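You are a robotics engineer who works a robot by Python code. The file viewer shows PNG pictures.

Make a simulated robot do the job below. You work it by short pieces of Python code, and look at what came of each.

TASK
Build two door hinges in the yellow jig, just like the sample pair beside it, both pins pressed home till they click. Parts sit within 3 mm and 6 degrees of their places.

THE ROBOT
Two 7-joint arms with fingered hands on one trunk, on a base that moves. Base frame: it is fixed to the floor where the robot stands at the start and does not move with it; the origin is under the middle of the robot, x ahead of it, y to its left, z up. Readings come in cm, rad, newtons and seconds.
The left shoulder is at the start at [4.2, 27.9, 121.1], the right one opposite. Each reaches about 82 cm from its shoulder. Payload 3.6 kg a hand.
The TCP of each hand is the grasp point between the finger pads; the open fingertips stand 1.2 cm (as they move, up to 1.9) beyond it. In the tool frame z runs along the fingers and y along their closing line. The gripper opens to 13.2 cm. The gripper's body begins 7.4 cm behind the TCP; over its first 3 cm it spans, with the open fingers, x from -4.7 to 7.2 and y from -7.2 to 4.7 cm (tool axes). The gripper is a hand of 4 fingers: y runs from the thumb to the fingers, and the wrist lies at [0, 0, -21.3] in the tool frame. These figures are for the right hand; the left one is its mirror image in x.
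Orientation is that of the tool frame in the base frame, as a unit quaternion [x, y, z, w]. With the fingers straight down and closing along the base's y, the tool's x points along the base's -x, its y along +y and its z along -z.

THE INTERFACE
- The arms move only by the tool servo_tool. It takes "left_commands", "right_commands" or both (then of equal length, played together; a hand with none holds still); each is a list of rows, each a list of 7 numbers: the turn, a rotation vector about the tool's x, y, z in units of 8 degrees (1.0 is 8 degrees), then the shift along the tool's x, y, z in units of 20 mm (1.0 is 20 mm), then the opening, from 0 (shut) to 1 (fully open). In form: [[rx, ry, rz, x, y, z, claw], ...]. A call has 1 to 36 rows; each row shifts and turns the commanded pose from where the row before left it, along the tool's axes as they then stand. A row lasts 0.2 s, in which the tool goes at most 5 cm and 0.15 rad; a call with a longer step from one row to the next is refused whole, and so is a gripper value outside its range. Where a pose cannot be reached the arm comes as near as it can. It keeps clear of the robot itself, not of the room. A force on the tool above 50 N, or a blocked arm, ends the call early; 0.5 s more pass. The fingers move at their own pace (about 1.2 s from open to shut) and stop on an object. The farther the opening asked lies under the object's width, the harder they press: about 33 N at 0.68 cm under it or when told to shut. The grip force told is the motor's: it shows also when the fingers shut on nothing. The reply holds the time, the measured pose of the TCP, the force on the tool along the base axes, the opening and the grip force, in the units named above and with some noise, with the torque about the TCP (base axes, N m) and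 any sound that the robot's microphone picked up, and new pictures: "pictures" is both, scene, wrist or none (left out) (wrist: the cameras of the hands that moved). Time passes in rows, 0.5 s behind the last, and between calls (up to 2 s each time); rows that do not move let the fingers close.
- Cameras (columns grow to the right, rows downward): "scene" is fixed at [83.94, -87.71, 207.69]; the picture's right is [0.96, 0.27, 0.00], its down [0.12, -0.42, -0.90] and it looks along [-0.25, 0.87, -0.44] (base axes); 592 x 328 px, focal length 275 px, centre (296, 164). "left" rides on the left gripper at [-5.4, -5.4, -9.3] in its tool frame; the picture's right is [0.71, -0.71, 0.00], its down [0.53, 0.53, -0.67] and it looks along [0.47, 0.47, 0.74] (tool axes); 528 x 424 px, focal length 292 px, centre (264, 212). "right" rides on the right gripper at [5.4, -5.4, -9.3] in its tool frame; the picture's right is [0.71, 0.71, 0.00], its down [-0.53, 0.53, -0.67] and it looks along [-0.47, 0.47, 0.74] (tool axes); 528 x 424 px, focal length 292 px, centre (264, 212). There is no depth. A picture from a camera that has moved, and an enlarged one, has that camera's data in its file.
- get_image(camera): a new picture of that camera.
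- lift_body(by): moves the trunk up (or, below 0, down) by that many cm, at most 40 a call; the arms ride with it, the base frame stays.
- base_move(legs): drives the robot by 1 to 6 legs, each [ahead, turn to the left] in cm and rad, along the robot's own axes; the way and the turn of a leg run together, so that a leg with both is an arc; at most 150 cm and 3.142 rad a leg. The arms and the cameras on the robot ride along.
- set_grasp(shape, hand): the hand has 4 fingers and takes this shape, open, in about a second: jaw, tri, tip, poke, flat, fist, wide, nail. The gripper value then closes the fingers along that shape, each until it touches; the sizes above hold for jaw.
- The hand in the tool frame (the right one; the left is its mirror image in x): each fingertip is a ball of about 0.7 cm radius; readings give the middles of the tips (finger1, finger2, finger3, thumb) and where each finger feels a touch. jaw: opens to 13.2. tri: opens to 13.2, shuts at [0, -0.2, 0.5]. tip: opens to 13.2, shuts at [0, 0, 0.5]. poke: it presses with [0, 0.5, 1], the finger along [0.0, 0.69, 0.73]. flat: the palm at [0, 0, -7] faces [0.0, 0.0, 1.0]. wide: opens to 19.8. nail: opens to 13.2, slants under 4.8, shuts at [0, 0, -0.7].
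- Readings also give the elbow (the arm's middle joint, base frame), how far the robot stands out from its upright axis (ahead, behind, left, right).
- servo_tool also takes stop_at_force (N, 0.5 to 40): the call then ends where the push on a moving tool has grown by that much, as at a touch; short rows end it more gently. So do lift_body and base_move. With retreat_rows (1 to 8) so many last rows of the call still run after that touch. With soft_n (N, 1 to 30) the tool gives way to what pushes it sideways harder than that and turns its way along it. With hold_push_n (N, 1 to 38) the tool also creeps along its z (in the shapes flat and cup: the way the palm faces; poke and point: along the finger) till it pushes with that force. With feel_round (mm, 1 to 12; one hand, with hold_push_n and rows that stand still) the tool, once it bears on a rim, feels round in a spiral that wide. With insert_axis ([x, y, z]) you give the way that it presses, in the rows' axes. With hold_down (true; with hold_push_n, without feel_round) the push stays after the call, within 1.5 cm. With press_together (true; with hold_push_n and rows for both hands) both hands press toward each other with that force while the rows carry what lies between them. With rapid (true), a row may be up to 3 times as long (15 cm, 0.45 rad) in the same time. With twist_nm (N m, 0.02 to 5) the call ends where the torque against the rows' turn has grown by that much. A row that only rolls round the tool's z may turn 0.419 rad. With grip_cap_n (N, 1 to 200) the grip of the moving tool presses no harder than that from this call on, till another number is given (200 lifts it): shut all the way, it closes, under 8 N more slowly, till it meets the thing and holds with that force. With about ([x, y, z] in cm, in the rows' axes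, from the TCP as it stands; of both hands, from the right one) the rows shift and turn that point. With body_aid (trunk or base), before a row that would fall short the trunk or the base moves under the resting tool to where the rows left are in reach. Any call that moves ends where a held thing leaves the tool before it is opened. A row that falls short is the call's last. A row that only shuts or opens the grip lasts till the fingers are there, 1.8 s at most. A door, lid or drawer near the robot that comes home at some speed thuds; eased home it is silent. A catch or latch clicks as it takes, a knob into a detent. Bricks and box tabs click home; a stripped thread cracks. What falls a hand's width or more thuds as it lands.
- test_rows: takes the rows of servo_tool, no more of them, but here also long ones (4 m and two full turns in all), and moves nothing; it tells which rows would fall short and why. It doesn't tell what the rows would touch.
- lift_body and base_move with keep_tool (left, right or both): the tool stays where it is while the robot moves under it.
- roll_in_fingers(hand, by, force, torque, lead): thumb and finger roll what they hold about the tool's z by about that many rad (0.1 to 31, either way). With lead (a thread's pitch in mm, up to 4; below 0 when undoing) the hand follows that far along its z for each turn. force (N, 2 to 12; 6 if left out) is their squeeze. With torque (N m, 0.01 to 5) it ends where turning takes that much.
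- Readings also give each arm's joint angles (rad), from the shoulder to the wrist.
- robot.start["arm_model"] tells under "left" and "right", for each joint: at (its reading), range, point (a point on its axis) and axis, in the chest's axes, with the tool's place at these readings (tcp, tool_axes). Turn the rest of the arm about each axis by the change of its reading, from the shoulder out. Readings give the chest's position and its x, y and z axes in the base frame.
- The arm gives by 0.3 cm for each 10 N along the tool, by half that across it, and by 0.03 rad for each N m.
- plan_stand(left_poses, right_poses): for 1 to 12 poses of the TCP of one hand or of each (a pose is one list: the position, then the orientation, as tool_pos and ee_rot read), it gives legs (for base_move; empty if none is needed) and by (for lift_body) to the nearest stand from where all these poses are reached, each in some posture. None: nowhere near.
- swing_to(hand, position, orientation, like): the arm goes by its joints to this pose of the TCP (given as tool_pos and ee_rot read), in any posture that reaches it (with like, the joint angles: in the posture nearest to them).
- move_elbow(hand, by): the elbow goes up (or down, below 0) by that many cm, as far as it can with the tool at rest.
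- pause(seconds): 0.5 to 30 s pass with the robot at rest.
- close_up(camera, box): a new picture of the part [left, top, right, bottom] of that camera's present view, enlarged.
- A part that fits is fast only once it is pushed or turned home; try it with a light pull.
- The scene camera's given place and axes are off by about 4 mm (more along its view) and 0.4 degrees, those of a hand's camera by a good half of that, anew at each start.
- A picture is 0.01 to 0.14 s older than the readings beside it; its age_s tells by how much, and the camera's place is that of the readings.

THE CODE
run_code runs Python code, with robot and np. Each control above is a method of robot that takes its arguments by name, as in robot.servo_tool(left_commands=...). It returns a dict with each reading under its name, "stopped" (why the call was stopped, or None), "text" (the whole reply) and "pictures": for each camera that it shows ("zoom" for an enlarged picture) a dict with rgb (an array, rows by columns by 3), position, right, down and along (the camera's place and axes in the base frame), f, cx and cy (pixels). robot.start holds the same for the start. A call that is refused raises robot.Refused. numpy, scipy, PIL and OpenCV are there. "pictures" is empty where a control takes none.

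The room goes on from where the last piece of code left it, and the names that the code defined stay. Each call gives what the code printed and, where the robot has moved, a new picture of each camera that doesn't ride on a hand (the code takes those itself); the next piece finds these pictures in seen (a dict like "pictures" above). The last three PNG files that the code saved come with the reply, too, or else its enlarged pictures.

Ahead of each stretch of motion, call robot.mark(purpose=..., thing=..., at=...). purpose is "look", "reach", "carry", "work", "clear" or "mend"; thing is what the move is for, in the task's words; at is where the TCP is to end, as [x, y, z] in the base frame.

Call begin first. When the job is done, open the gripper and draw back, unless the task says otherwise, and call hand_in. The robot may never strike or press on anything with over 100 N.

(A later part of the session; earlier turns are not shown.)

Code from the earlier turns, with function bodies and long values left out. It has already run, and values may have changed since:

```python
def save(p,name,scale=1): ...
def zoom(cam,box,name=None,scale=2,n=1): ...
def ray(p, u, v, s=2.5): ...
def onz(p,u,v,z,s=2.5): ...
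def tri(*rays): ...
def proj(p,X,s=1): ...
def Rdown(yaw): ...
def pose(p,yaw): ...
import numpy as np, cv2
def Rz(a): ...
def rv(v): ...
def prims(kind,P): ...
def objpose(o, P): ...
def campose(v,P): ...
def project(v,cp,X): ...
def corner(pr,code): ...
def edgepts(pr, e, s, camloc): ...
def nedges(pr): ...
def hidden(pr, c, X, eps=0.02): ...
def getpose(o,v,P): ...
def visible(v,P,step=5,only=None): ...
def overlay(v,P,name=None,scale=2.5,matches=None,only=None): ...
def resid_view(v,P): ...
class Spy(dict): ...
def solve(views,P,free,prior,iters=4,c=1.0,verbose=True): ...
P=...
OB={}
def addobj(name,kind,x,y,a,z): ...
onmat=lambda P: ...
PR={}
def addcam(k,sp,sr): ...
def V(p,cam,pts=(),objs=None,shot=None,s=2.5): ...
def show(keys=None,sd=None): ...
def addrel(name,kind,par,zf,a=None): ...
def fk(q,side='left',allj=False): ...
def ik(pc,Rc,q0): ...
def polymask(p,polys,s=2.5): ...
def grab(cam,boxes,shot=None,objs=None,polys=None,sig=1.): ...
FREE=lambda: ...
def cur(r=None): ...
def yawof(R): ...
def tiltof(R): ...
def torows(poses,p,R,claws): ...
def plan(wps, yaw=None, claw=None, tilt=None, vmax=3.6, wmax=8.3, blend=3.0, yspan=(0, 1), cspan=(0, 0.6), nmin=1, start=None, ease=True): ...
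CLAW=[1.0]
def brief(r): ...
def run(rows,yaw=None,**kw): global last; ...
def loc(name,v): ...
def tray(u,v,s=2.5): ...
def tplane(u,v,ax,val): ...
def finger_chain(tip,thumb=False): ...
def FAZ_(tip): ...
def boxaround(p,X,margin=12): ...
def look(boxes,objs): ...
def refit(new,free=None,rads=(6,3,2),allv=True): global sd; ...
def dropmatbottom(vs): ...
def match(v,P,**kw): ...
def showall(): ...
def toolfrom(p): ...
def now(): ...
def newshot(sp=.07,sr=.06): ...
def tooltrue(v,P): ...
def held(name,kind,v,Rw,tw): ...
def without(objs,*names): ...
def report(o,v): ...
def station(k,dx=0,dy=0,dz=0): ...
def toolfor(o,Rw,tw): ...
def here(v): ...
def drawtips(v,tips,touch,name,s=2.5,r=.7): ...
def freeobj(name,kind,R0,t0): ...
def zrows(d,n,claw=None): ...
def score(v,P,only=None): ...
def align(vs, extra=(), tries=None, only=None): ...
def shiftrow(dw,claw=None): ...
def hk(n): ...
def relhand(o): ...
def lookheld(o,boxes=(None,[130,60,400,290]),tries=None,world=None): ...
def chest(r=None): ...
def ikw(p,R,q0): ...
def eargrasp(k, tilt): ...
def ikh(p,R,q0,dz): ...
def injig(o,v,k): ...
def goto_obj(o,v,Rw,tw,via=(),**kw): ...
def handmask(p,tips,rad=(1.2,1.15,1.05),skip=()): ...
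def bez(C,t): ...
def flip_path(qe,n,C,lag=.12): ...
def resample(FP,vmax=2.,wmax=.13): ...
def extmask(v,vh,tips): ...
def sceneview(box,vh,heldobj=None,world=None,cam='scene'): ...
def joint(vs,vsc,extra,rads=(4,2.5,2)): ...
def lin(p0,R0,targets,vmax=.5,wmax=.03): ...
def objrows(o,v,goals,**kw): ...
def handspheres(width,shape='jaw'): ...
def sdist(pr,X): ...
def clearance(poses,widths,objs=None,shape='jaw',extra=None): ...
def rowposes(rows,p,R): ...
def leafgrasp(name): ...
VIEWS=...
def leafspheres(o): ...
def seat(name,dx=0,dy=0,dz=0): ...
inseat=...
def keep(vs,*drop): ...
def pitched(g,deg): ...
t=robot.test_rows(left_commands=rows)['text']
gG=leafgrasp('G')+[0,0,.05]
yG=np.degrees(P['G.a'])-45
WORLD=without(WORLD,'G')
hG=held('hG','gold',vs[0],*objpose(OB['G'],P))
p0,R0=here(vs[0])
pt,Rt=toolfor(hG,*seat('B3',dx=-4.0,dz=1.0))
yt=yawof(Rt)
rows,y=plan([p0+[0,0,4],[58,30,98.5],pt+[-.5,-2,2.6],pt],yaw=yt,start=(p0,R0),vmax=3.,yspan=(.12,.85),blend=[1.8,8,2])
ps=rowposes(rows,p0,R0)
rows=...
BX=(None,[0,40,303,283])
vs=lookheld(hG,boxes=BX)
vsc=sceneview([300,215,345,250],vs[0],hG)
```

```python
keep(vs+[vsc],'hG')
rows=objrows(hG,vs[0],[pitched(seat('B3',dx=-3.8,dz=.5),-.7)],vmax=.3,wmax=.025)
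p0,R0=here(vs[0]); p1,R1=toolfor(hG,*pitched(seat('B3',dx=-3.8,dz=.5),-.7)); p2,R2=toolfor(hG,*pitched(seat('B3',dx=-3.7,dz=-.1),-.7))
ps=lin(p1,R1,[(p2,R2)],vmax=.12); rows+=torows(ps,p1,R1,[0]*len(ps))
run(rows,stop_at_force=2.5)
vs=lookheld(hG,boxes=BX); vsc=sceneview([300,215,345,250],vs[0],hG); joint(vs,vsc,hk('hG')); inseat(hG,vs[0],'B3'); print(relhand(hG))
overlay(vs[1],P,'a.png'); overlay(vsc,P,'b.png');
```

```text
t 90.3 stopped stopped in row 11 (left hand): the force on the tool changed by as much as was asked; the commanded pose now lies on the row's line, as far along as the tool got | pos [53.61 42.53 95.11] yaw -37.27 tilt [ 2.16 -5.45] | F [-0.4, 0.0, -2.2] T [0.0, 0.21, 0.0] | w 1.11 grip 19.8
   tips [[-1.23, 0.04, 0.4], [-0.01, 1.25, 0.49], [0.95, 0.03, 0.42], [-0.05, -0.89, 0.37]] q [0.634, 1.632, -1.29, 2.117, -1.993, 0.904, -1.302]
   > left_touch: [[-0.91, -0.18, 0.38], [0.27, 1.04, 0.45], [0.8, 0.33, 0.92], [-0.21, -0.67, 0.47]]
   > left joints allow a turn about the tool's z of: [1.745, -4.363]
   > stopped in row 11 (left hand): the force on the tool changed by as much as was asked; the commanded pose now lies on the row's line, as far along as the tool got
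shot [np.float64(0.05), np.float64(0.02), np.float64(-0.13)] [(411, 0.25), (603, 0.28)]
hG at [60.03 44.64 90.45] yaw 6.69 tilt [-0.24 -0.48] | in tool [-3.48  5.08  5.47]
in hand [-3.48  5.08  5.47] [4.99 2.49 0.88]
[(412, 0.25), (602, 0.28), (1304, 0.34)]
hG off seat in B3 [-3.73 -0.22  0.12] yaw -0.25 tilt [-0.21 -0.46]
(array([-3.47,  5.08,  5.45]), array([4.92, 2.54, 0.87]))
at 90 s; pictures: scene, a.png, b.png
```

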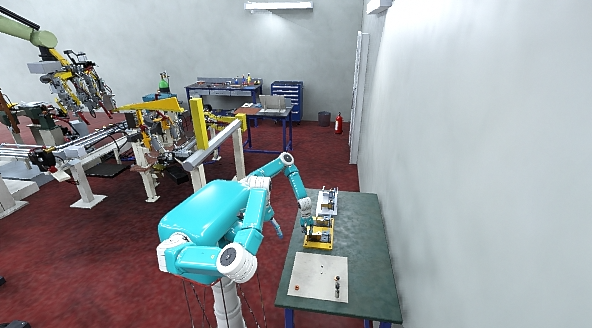

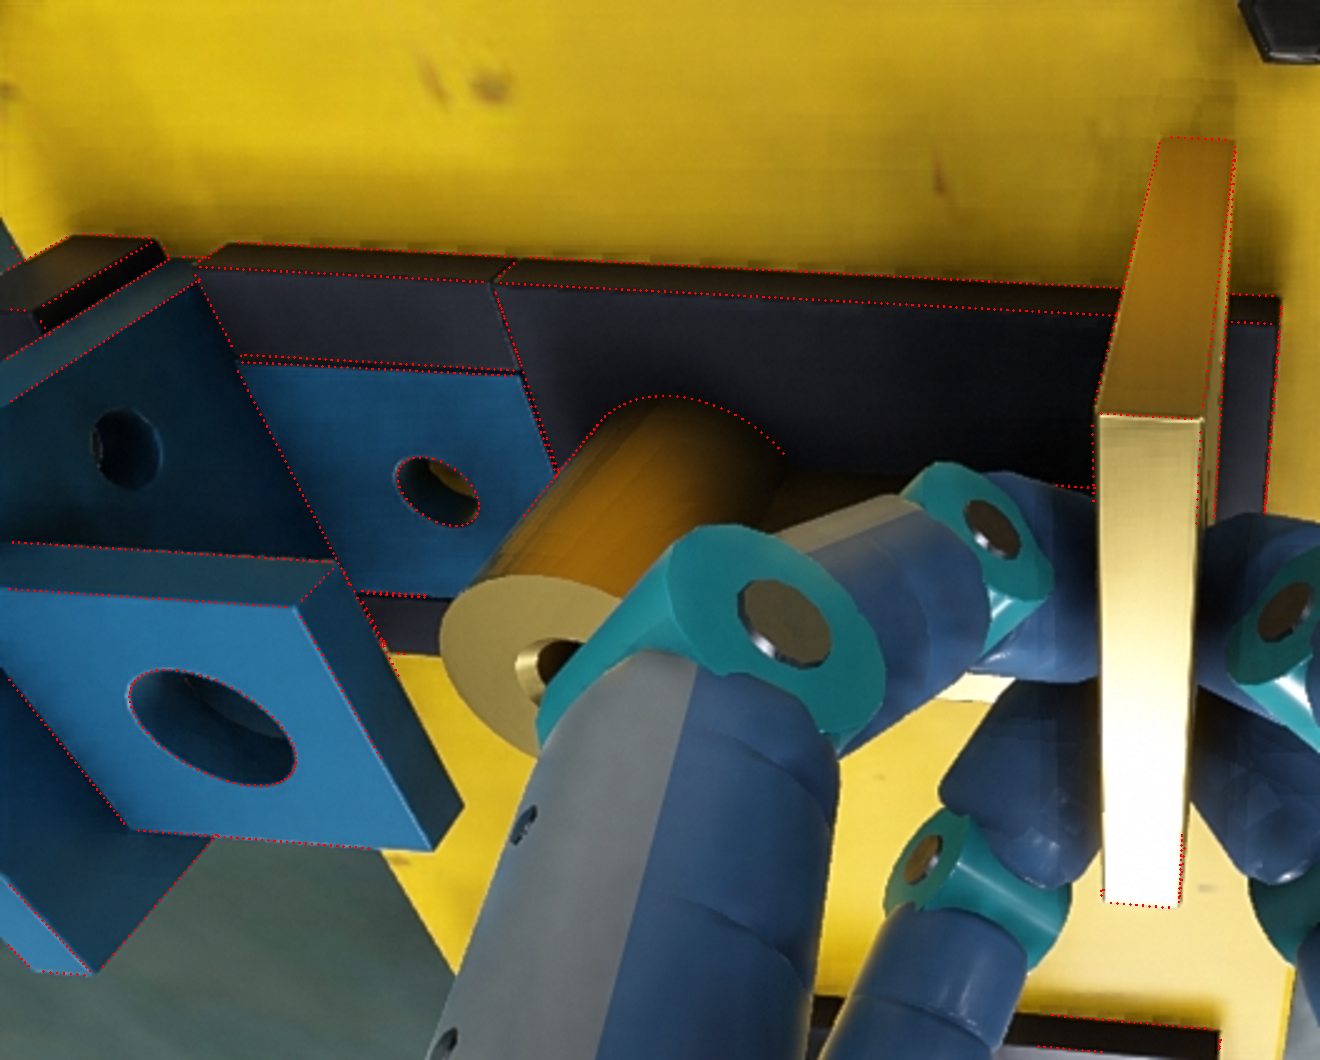

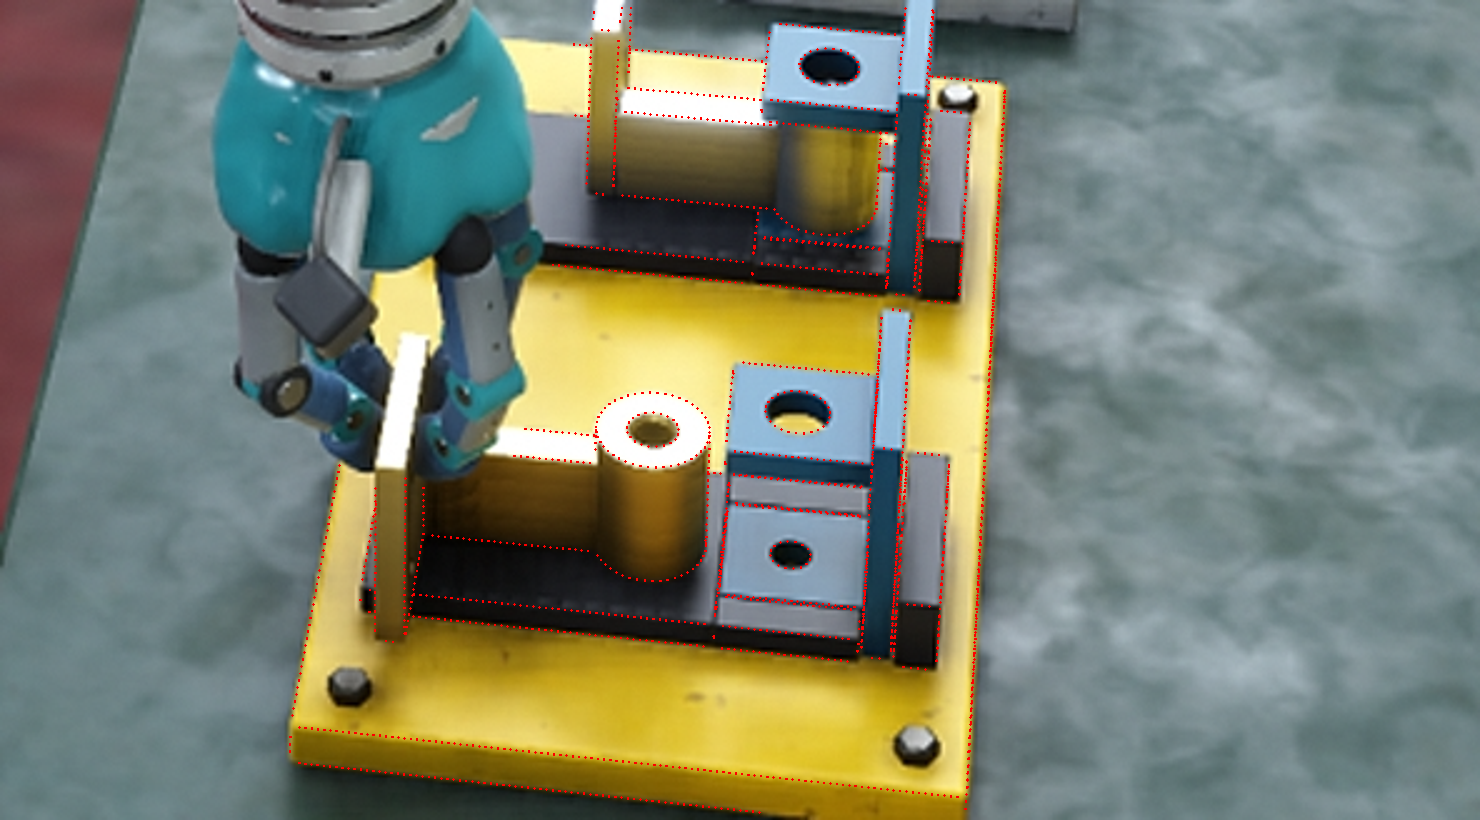

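```python
robot.mark(purpose='work',thing='gold hinge leaf',at=[float(x) for x in toolfor(hG,*seat('B3'))[0]])
rows=objrows(hG,vs[0],[pitched(seat('B3',dx=-3.3,dy=-.05,dz=.14),-.6),pitched(seat('B3',dx=-.02,dz=.13),-.6)],vmax=.4)
run(rows,stop_at_force=4)
BX=(None,[38,60,303,272])
vs=lookheld(hG,boxes=BX); vsc=sceneview([300,215,345,250],vs[0],hG); joint(vs,vsc,hk('hG')+['B3.x','B3.y','B3.a']); inseat(hG,vs[0],'B3'); injig(OB['B3'],None,1)
overlay(vs[1],P,'a.png'); overlay(vsc,P,'b.png');
```

```text
t 93.8 stopped None | pos [57.21 43.07 95.11] yaw -37.12 tilt [ 2.38 -5.51] | F [0.2, -1.6, -1.1] T [-0.01, 0.16, 0.02] | w 1.05 grip 19.7
   tips [[-1.23, 0.04, 0.4], [-0.01, 1.25, 0.49], [0.95, 0.03, 0.42], [-0.05, -0.89, 0.37]] q [0.681, 1.567, -1.269, 1.988, -1.915, 0.942, -1.395]
   > left_touch: [[-0.95, -0.23, 0.32], [0.14, 0.99, 0.5], [0.82, 0.44, 0.89], [-0.31, -0.65, 0.55]]
   > left joints allow a turn about the tool's z of: [1.571, -4.538]
shot [np.float64(-0.03), np.float64(0.02), np.float64(-0.08)] [(396, 0.25), (504, 0.33)]
hG at [63.72 45.31 90.46] yaw 6.95 tilt [-0.1  -0.39] | in tool [-3.48  5.06  5.48]
in hand [-3.48  5.06  5.48] [5.12 2.52 0.98]
[(396, 0.24), (500, 0.34), (1089, 0.3)]
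hG off seat in B3 [ 0.01 -0.    0.12] yaw -0.03 tilt [-0.1  -0.39]
B3 off station 1 [-0.04  0.01  0.  ] yaw 0.20 tilt [0. 0.]
at 94 s; pictures: scene, a.png, b.png
```

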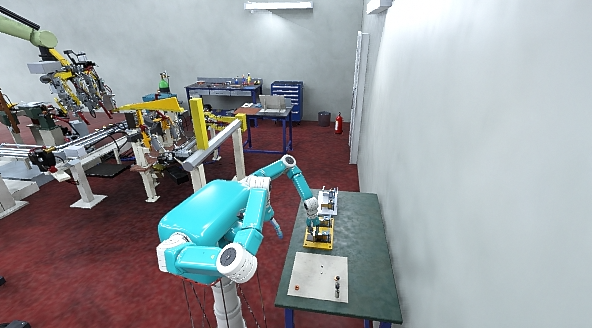

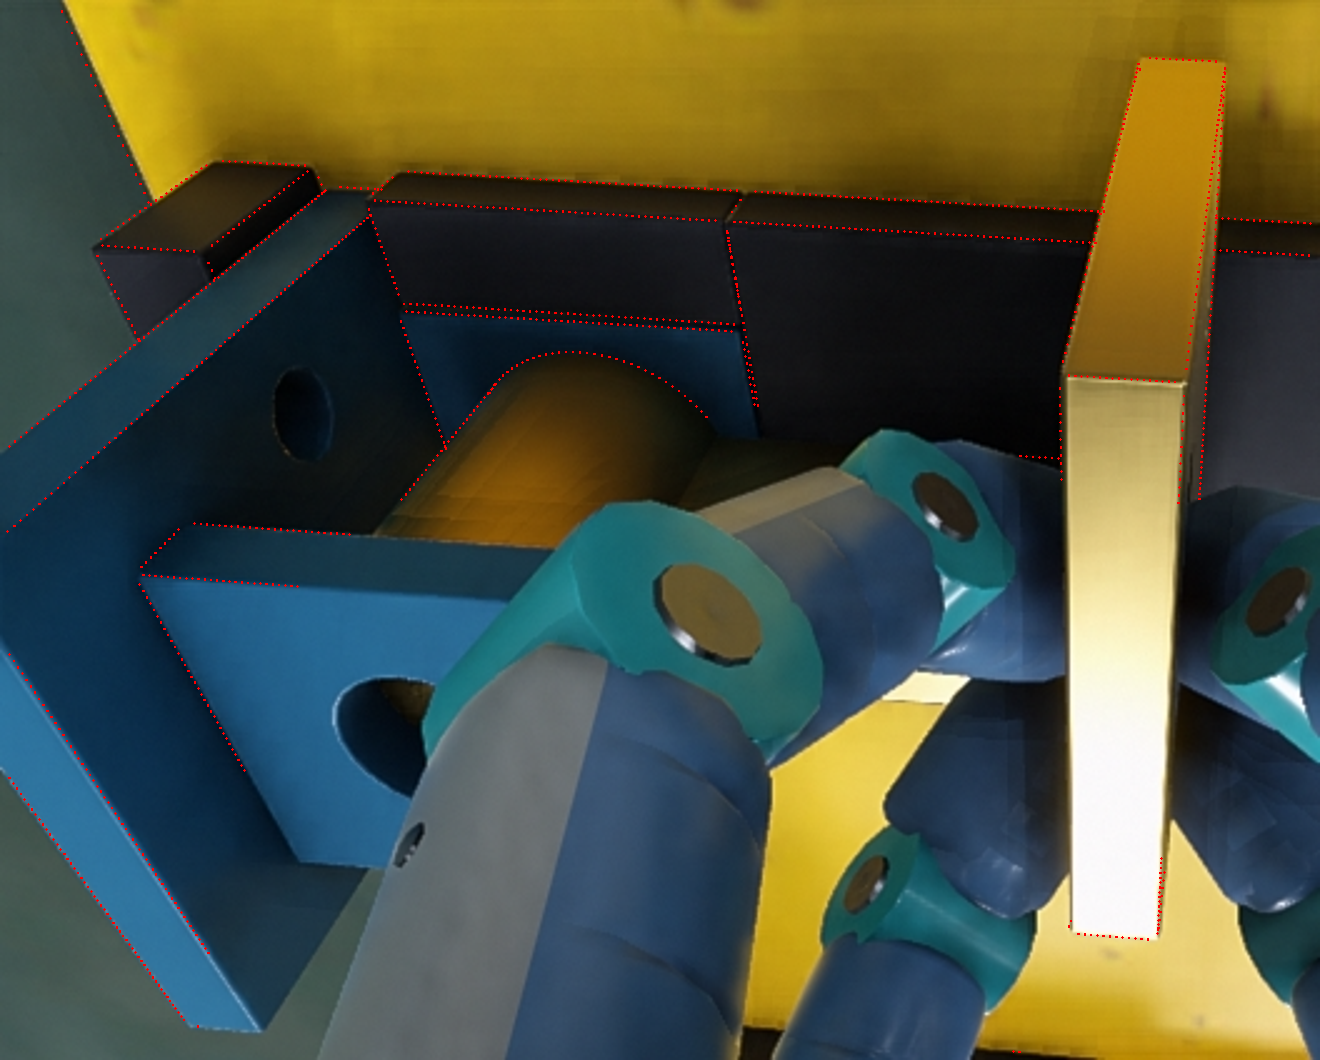

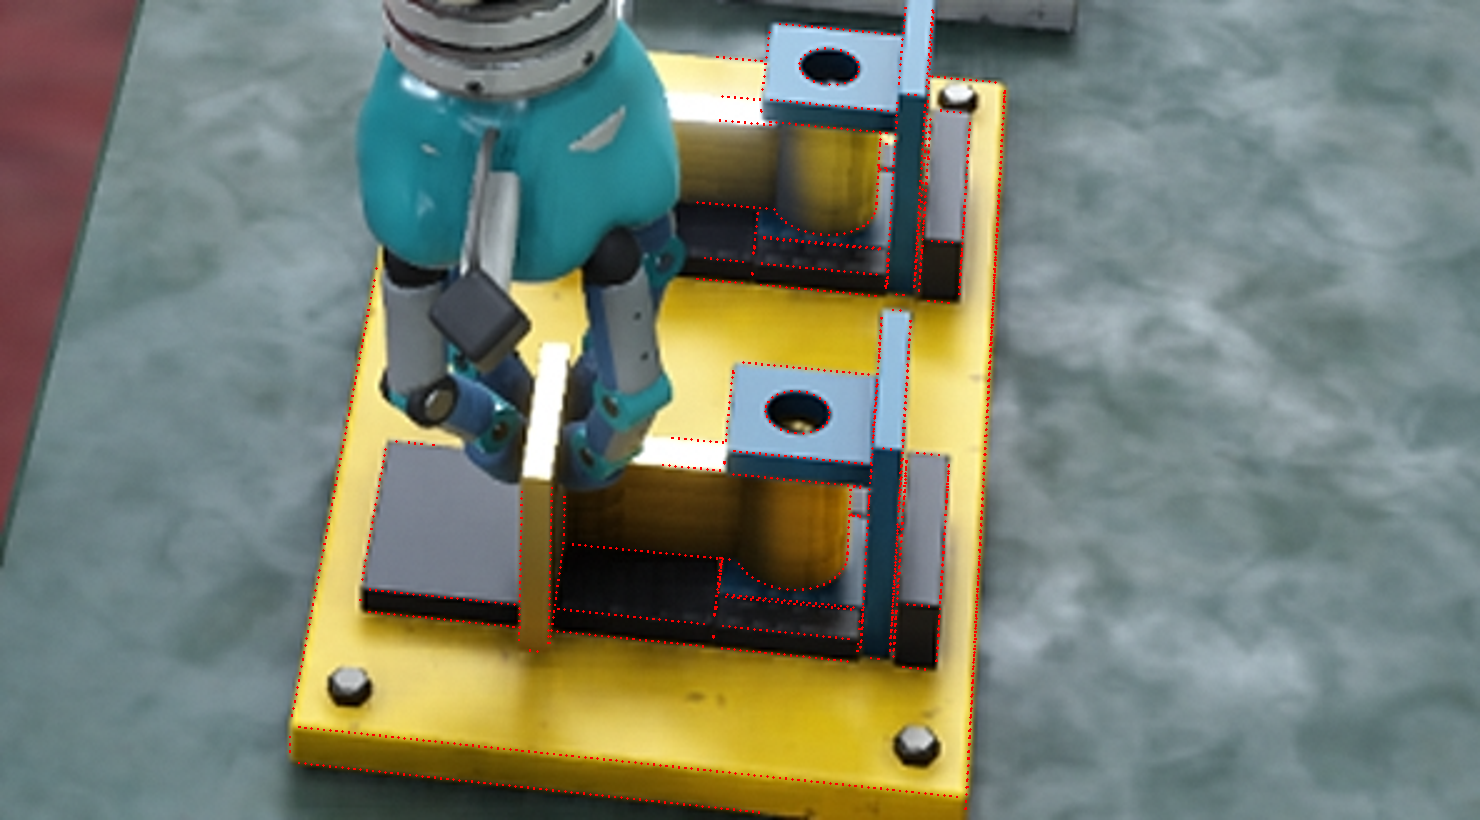

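```python
robot.mark(purpose='clear',thing='gold hinge leaf',at=[57.,42.,100.5])
run([[0,0,0,0,0,0,5.0/13.2]])
R_,t_=getpose(hG,vs[0],P)
addobj('G3','gold',t_[0],t_[1],np.degrees(np.arctan2(R_[1,0],R_[0,0])),lambda P:P['zj']+P['lz']); WORLD=WORLD+[OB['G3']]
vs=look(BX,WORLD); align(vs,['G3.x','G3.y','G3.a'])
vsc=sceneview([300,215,345,250],vs[0]); joint(vs,vsc,['G3.x','G3.y','G3.a']); inseat(OB['G3'],None,'B3'); inseat(OB['S3'],None,'A3')
overlay(vs[1],P,'a.png'); overlay(vsc,P,'b.png');
```

```text
t 95.5 stopped None | pos [57.31 43.16 95.17] yaw -37.02 tilt [ 2.49 -5.55] | F [-0.8, 0.3, -0.1] T [-0.02, -0.02, -0.02] | w 5.06 grip 0.1
   tips [[-3.18, -0.03, 0.49], [-0.08, 3.18, 0.56], [3.23, -0.04, 0.6], [0.05, -3.21, 0.52]] q [0.681, 1.564, -1.267, 1.988, -1.915, 0.944, -1.393]
   > left_mean force: [0.06, 0.08, 0.13]
   > left joints allow a turn about the tool's z of: [1.571, -4.538]
shot [np.float64(-0.08), np.float64(-0.04), np.float64(-0.05)] [(412, 0.24), (481, 0.38)]
[(414, 0.24), (482, 0.38), (1076, 0.3)]
G3 off seat in B3 [-0.02  0.04  0.06] yaw 0.12 tilt [0. 0.]
S3 off seat in A3 [ 0.05 -0.01  0.06] yaw 0.21 tilt [0. 0.]
at 96 s; pictures: scene, a.png, b.png
```

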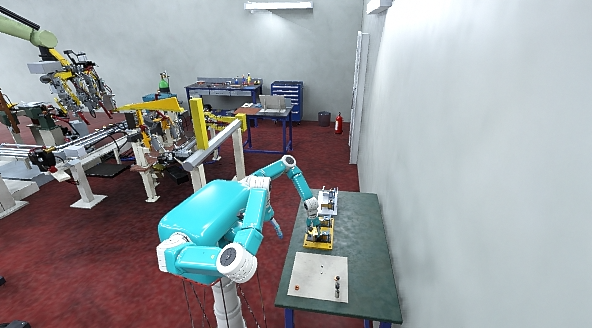

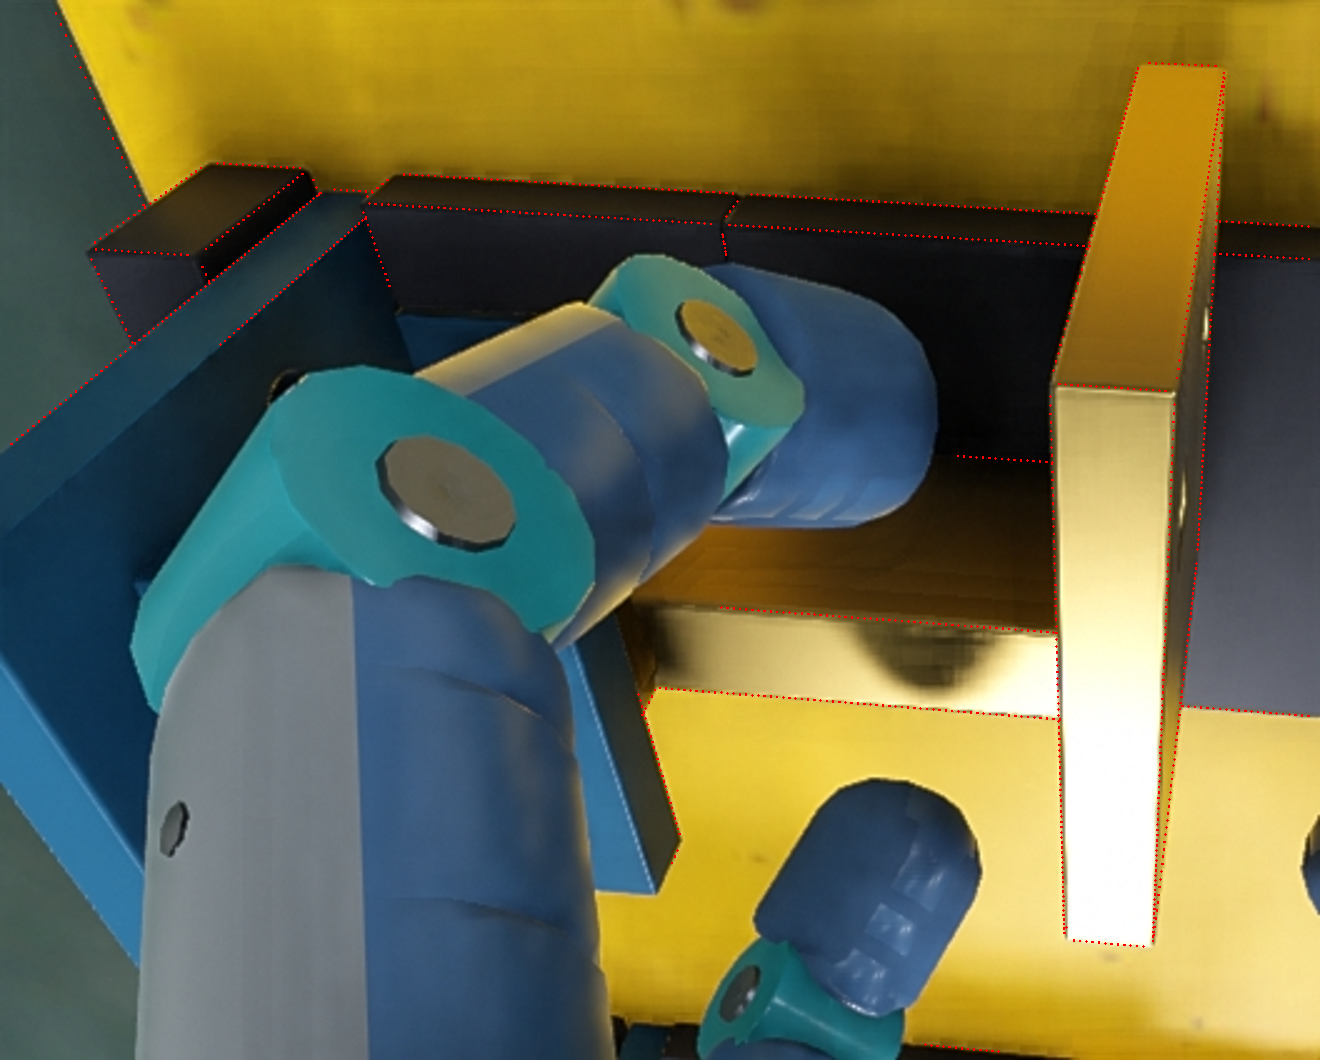

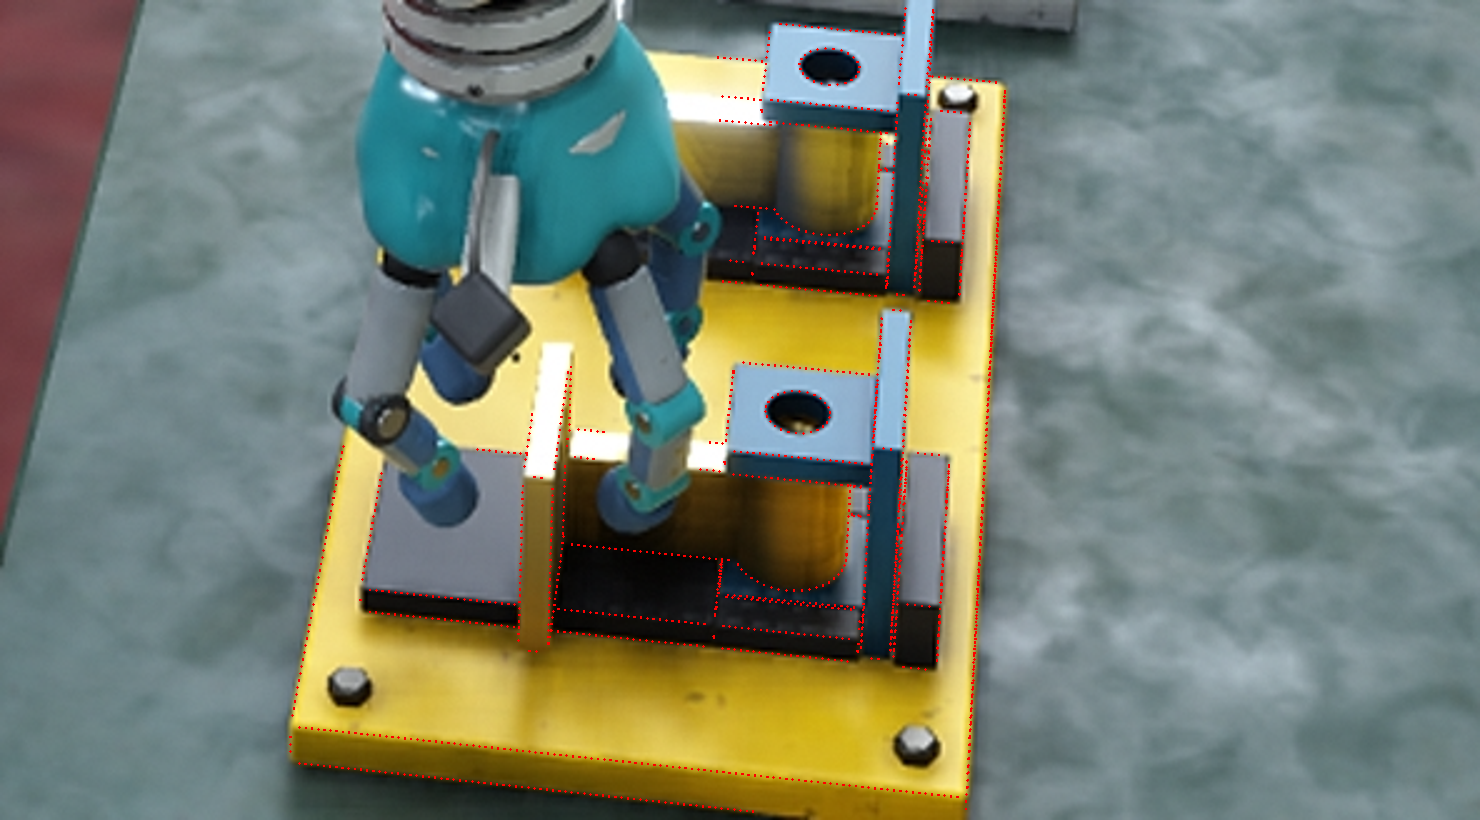

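```python
keep(vs+[vsc])
P['bs']=.78; PR['bs']=(.78,.01)
def bushgrasp(n): return np.array([P[n+'.x'],P[n+'.y'],P['zm']+1.2+.5])
gb=bushgrasp('b1'); yb=np.degrees(P['jig.a']); p0,R0=here(vs[0])
rows,y=plan([p0+[0,0,5.5],gb+[0,3,7],gb+[0,0,3.5]],yaw=yb,start=(p0,R0),yspan=(.1,.9),blend=[2.5,4])
ps=rowposes(rows,p0,R0); print(len(rows),clearance(ps,[r_[6]*13.2 for r_ in rows]))
t=robot.test_rows(left_commands=rows)['text']; print(t)
if t.startswith('every'):
    robot.mark(purpose='reach',thing='first copper bush',at=[float(x) for x in gb])
    run(rows,y)
    last=robot.set_grasp(shape='tip',hand='left'); CLAW[0]=1.; brief(last)
    vs=look([None,[204,70,324,166]],WORLD); align(vs,['b1.x','b1.y']); keep(vs)
    print(here(vs[0])[0],bushgrasp('b1'))
    overlay(vs[0],P,'a.png'); overlay(vs[1],P,'b.png'); zz=zoom('scene',[272,255,325,300],'c.png',2.5)
```

```text
14 {'B3': (2.06, 0), 'G3': (1.01, 0), 'b1': (3.08, 13), 'mat': (3.95, 13)}
every row is in reach
left fingertips at the last pose, as now bent (base frame): [[60.0, 6.7, 93.4], [56.4, 9.5, 93.4], [53.6, 5.9, 93.3], [57.2, 3.1, 93.4]]
t 98.7 stopped None | pos [56.85  6.21 93.93] yaw 6.77 tilt [-0.35  0.09] | F [0.8, 0.0, -0.6] T [0.01, 0.0, -0.01] | w 5.06 grip 0.1
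   tips [[-3.18, -0.03, 0.49], [-0.08, 3.18, 0.56], [3.23, -0.04, 0.6], [0.05, -3.21, 0.52]] q [0.963, 0.569, -1.265, 1.815, -2.066, 1.506, 0.038]
   > left joints allow a turn about the tool's z of: [3.142, -3.491]
t 99.6 stopped None | pos [56.83  6.24 93.95] yaw 6.77 tilt [-0.35  0.09] | F [-0.4, 1.0, -0.5] T [-0.03, 0.04, -0.02] | w 13.13 grip 0.0
   tips [[-9.29, 0.0, -0.59], [0.03, 7.08, 0.65], [9.22, -0.03, -0.66], [0.01, -7.25, 0.65]] q [0.962, 0.571, -1.265, 1.817, -2.066, 1.506, 0.037]
shot [np.float64(-0.04), np.float64(0.06), np.float64(0.08)] [(190, 0.06), (180, 0.25)]
[56.81  6.33 93.9 ] [56.8   6.16 90.46]
at 100 s; pictures: scene, a.png, b.png, c.png
```

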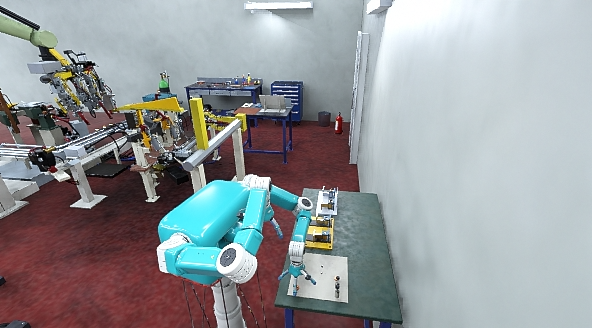

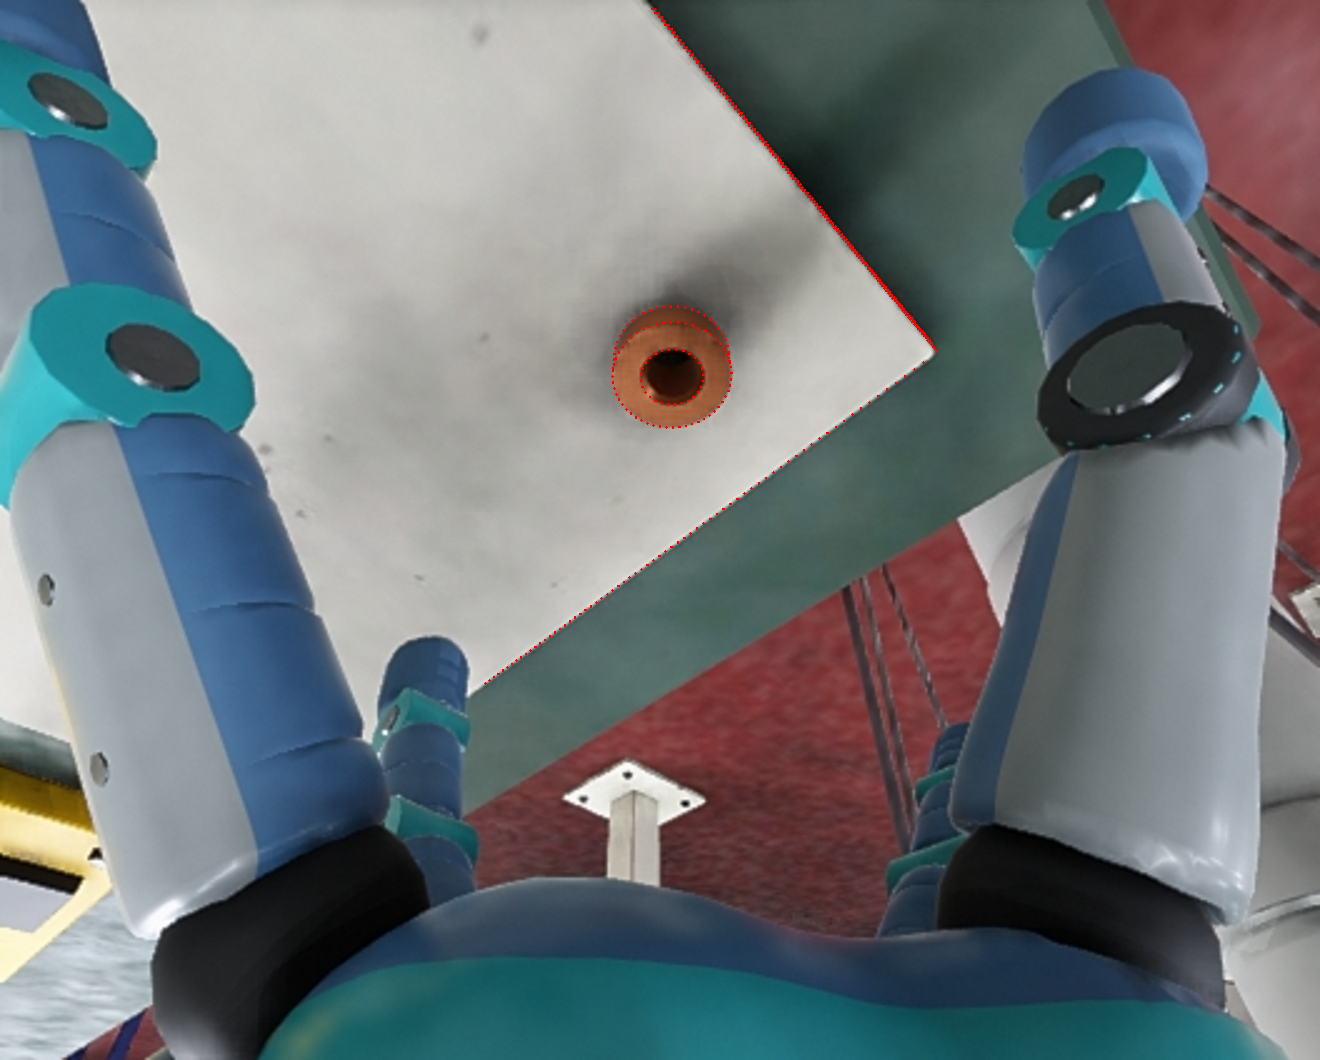

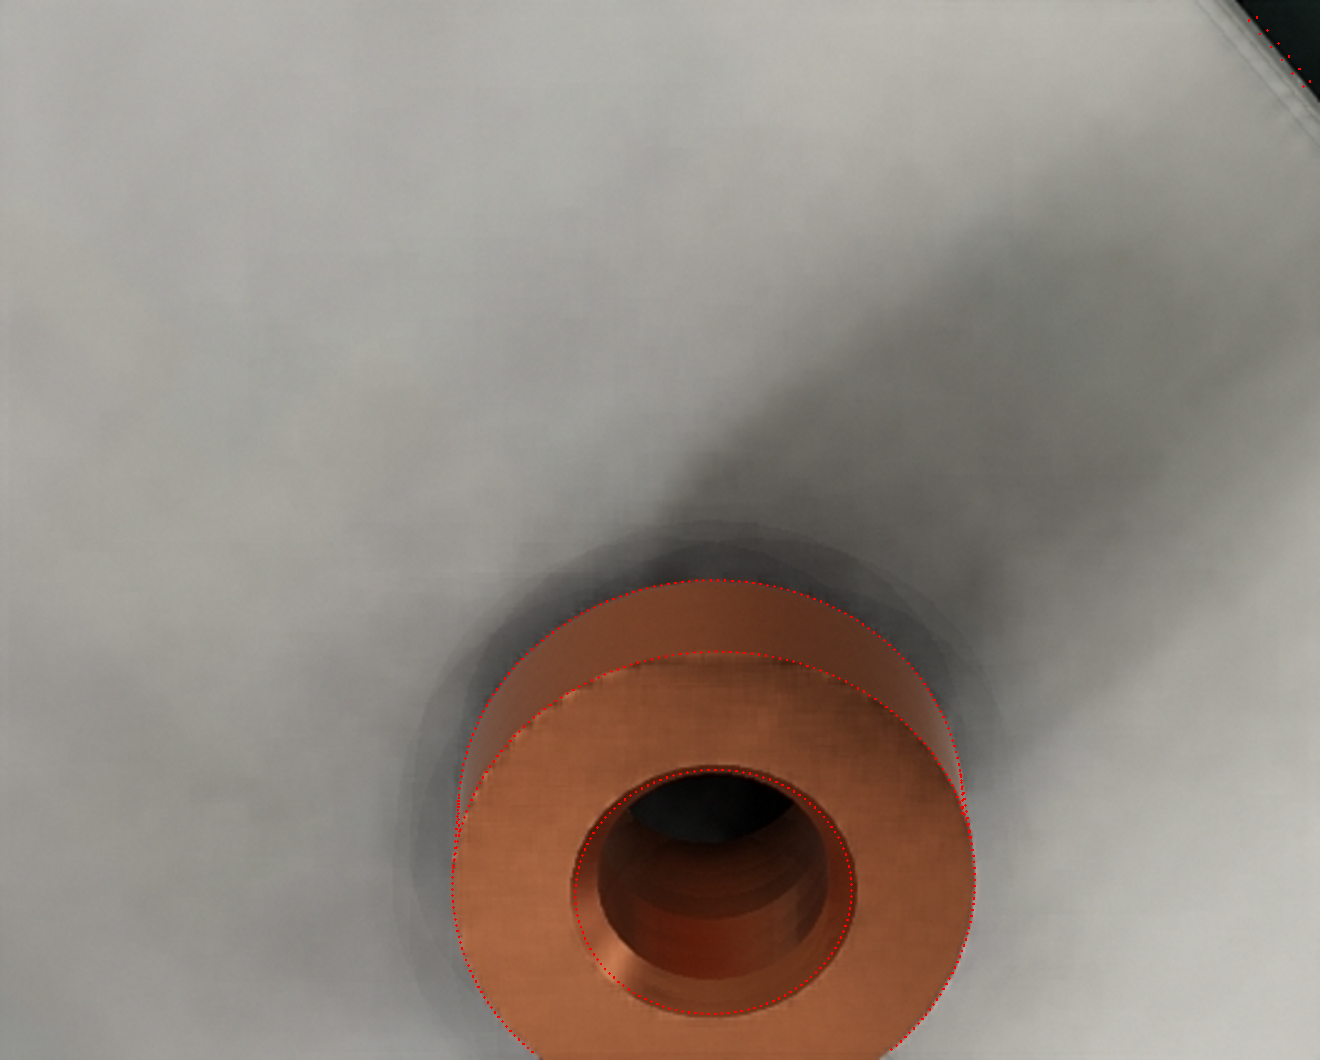

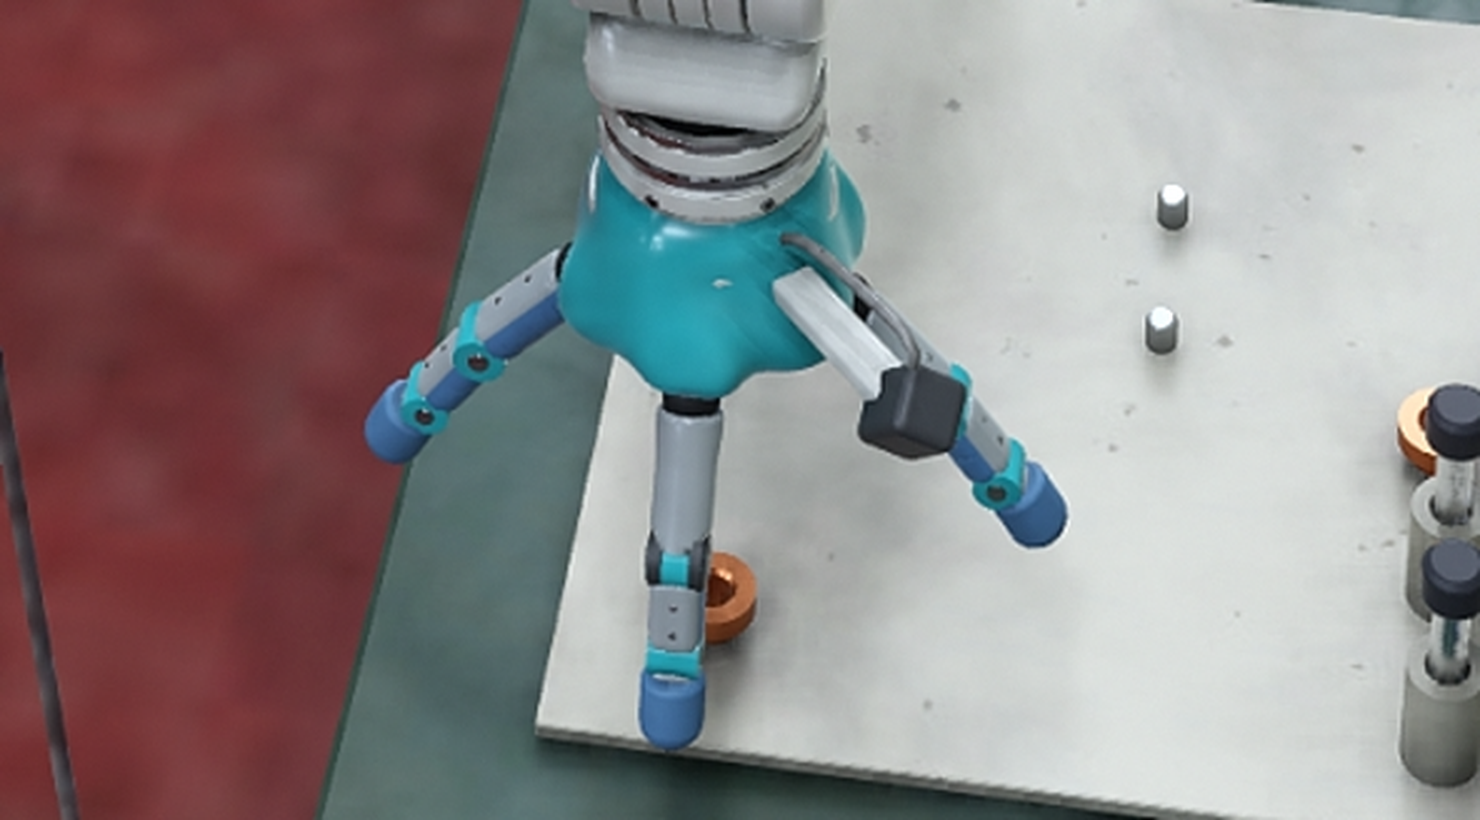

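```python
SIDEZ=-.6
gb=bushgrasp('b1'); p0,R0=here(vs[0])
rows,y=plan([gb],yaw=yb,start=(p0,R0),claw=3.6/13.2,cspan=(0,.6),vmax=.8)
run(rows,y)
BB=(None,[204,160,324,256])
vs=look(BB,WORLD); align(vs); p0,R0=here(vs[0]); print(p0,gb,'bush axis in tool',R0.inv().apply([P['b1.x'],P['b1.y'],P['zm']+1.11]-p0))
drawtips(vs[1],last['left_fingertips'],[],'a.png')
```

```text
t 101.5 stopped None | pos [56.81  6.16 90.37] yaw 7.22 tilt [ 0.35 -0.09] | F [0.0, -0.1, 0.0] T [-0.02, -0.01, 0.03] | w 4.13 grip 1.8
   tips [[-9.16, -0.05, -0.62], [-0.01, 2.59, 0.58], [9.61, -0.01, -0.97], [0.07, -2.87, 0.55]] q [0.927, 0.531, -1.311, 1.735, -2.126, 1.452, 0.021]
   > left joints allow a turn about the tool's z of: [3.142, -3.491]
shot [np.float64(-0.1), np.float64(0.0), np.float64(0.05)] [(72, 0.14), (246, 0.33)]
[56.82  6.18 90.43] [56.8   6.16 90.46] bush axis in tool [ 0.03 -0.02  0.56]
at 102 s; pictures: scene, a.png
```

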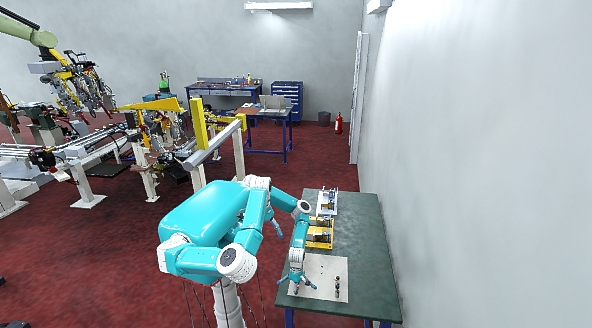

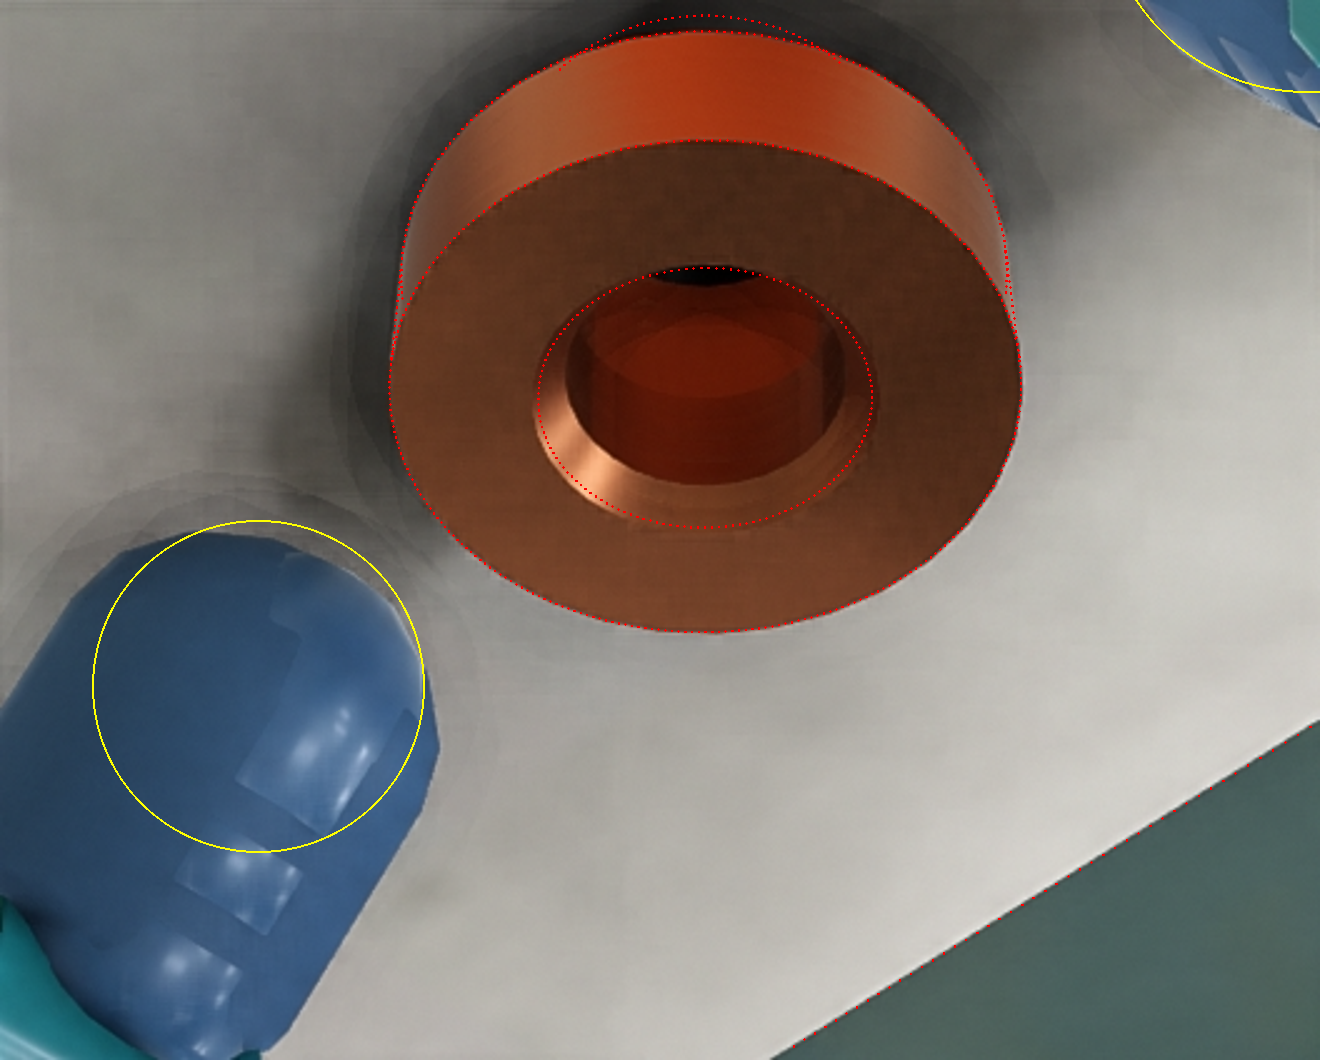

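```python
run([[0,0,0,0,0,0,0.]],grip_cap_n=5)
WORLD=without(WORLD,'b1'); BB=(None,[204,135,334,240])
vs=look(BB,WORLD); hb=held('hb1','bush',vs[0],np.eye(3),np.array([P['b1.x'],P['b1.y'],P['zm']]))
for v in vs: v['objs'].append(hb)
align(vs,hk('hb1')); report(hb,vs[0]); print(relhand(hb))
drawtips(vs[1],last['left_fingertips'],[],'a.png')
```

```text
t 103.2 stopped None | pos [56.81  6.18 90.39] yaw 7.34 tilt [ 0.35 -0.09] | F [1.0, 1.0, 0.6] T [0.03, -0.02, 0.0] | w 1.77 grip 5.0
   tips [[-8.55, 0.0, -0.06], [0.02, 1.38, 0.64], [8.49, 0.07, -0.06], [0.03, -1.77, 0.55]] q [0.927, 0.531, -1.311, 1.737, -2.126, 1.452, 0.021]
   > left_mean force: [-0.11, -0.11, 0.14]
   > left_touch: [-, [-0.06, 0.99, 0.53], -, [0.07, -1.46, 0.55]]
   > left joints allow a turn about the tool's z of: [3.142, -3.491]
shot [np.float64(-0.04), np.float64(0.02), np.float64(-0.03)] [(52, 0.21), (129, 0.17)]
hb1 at [56.86  5.94 88.82] yaw 0.11 tilt [ 0.36 -0.1 ] | in tool [ 0.02 -0.2   1.68]
(array([ 0.02, -0.2 ,  1.68]), array([-0.33, -0.14, -0.11]))
at 103 s; pictures: scene, a.png
```

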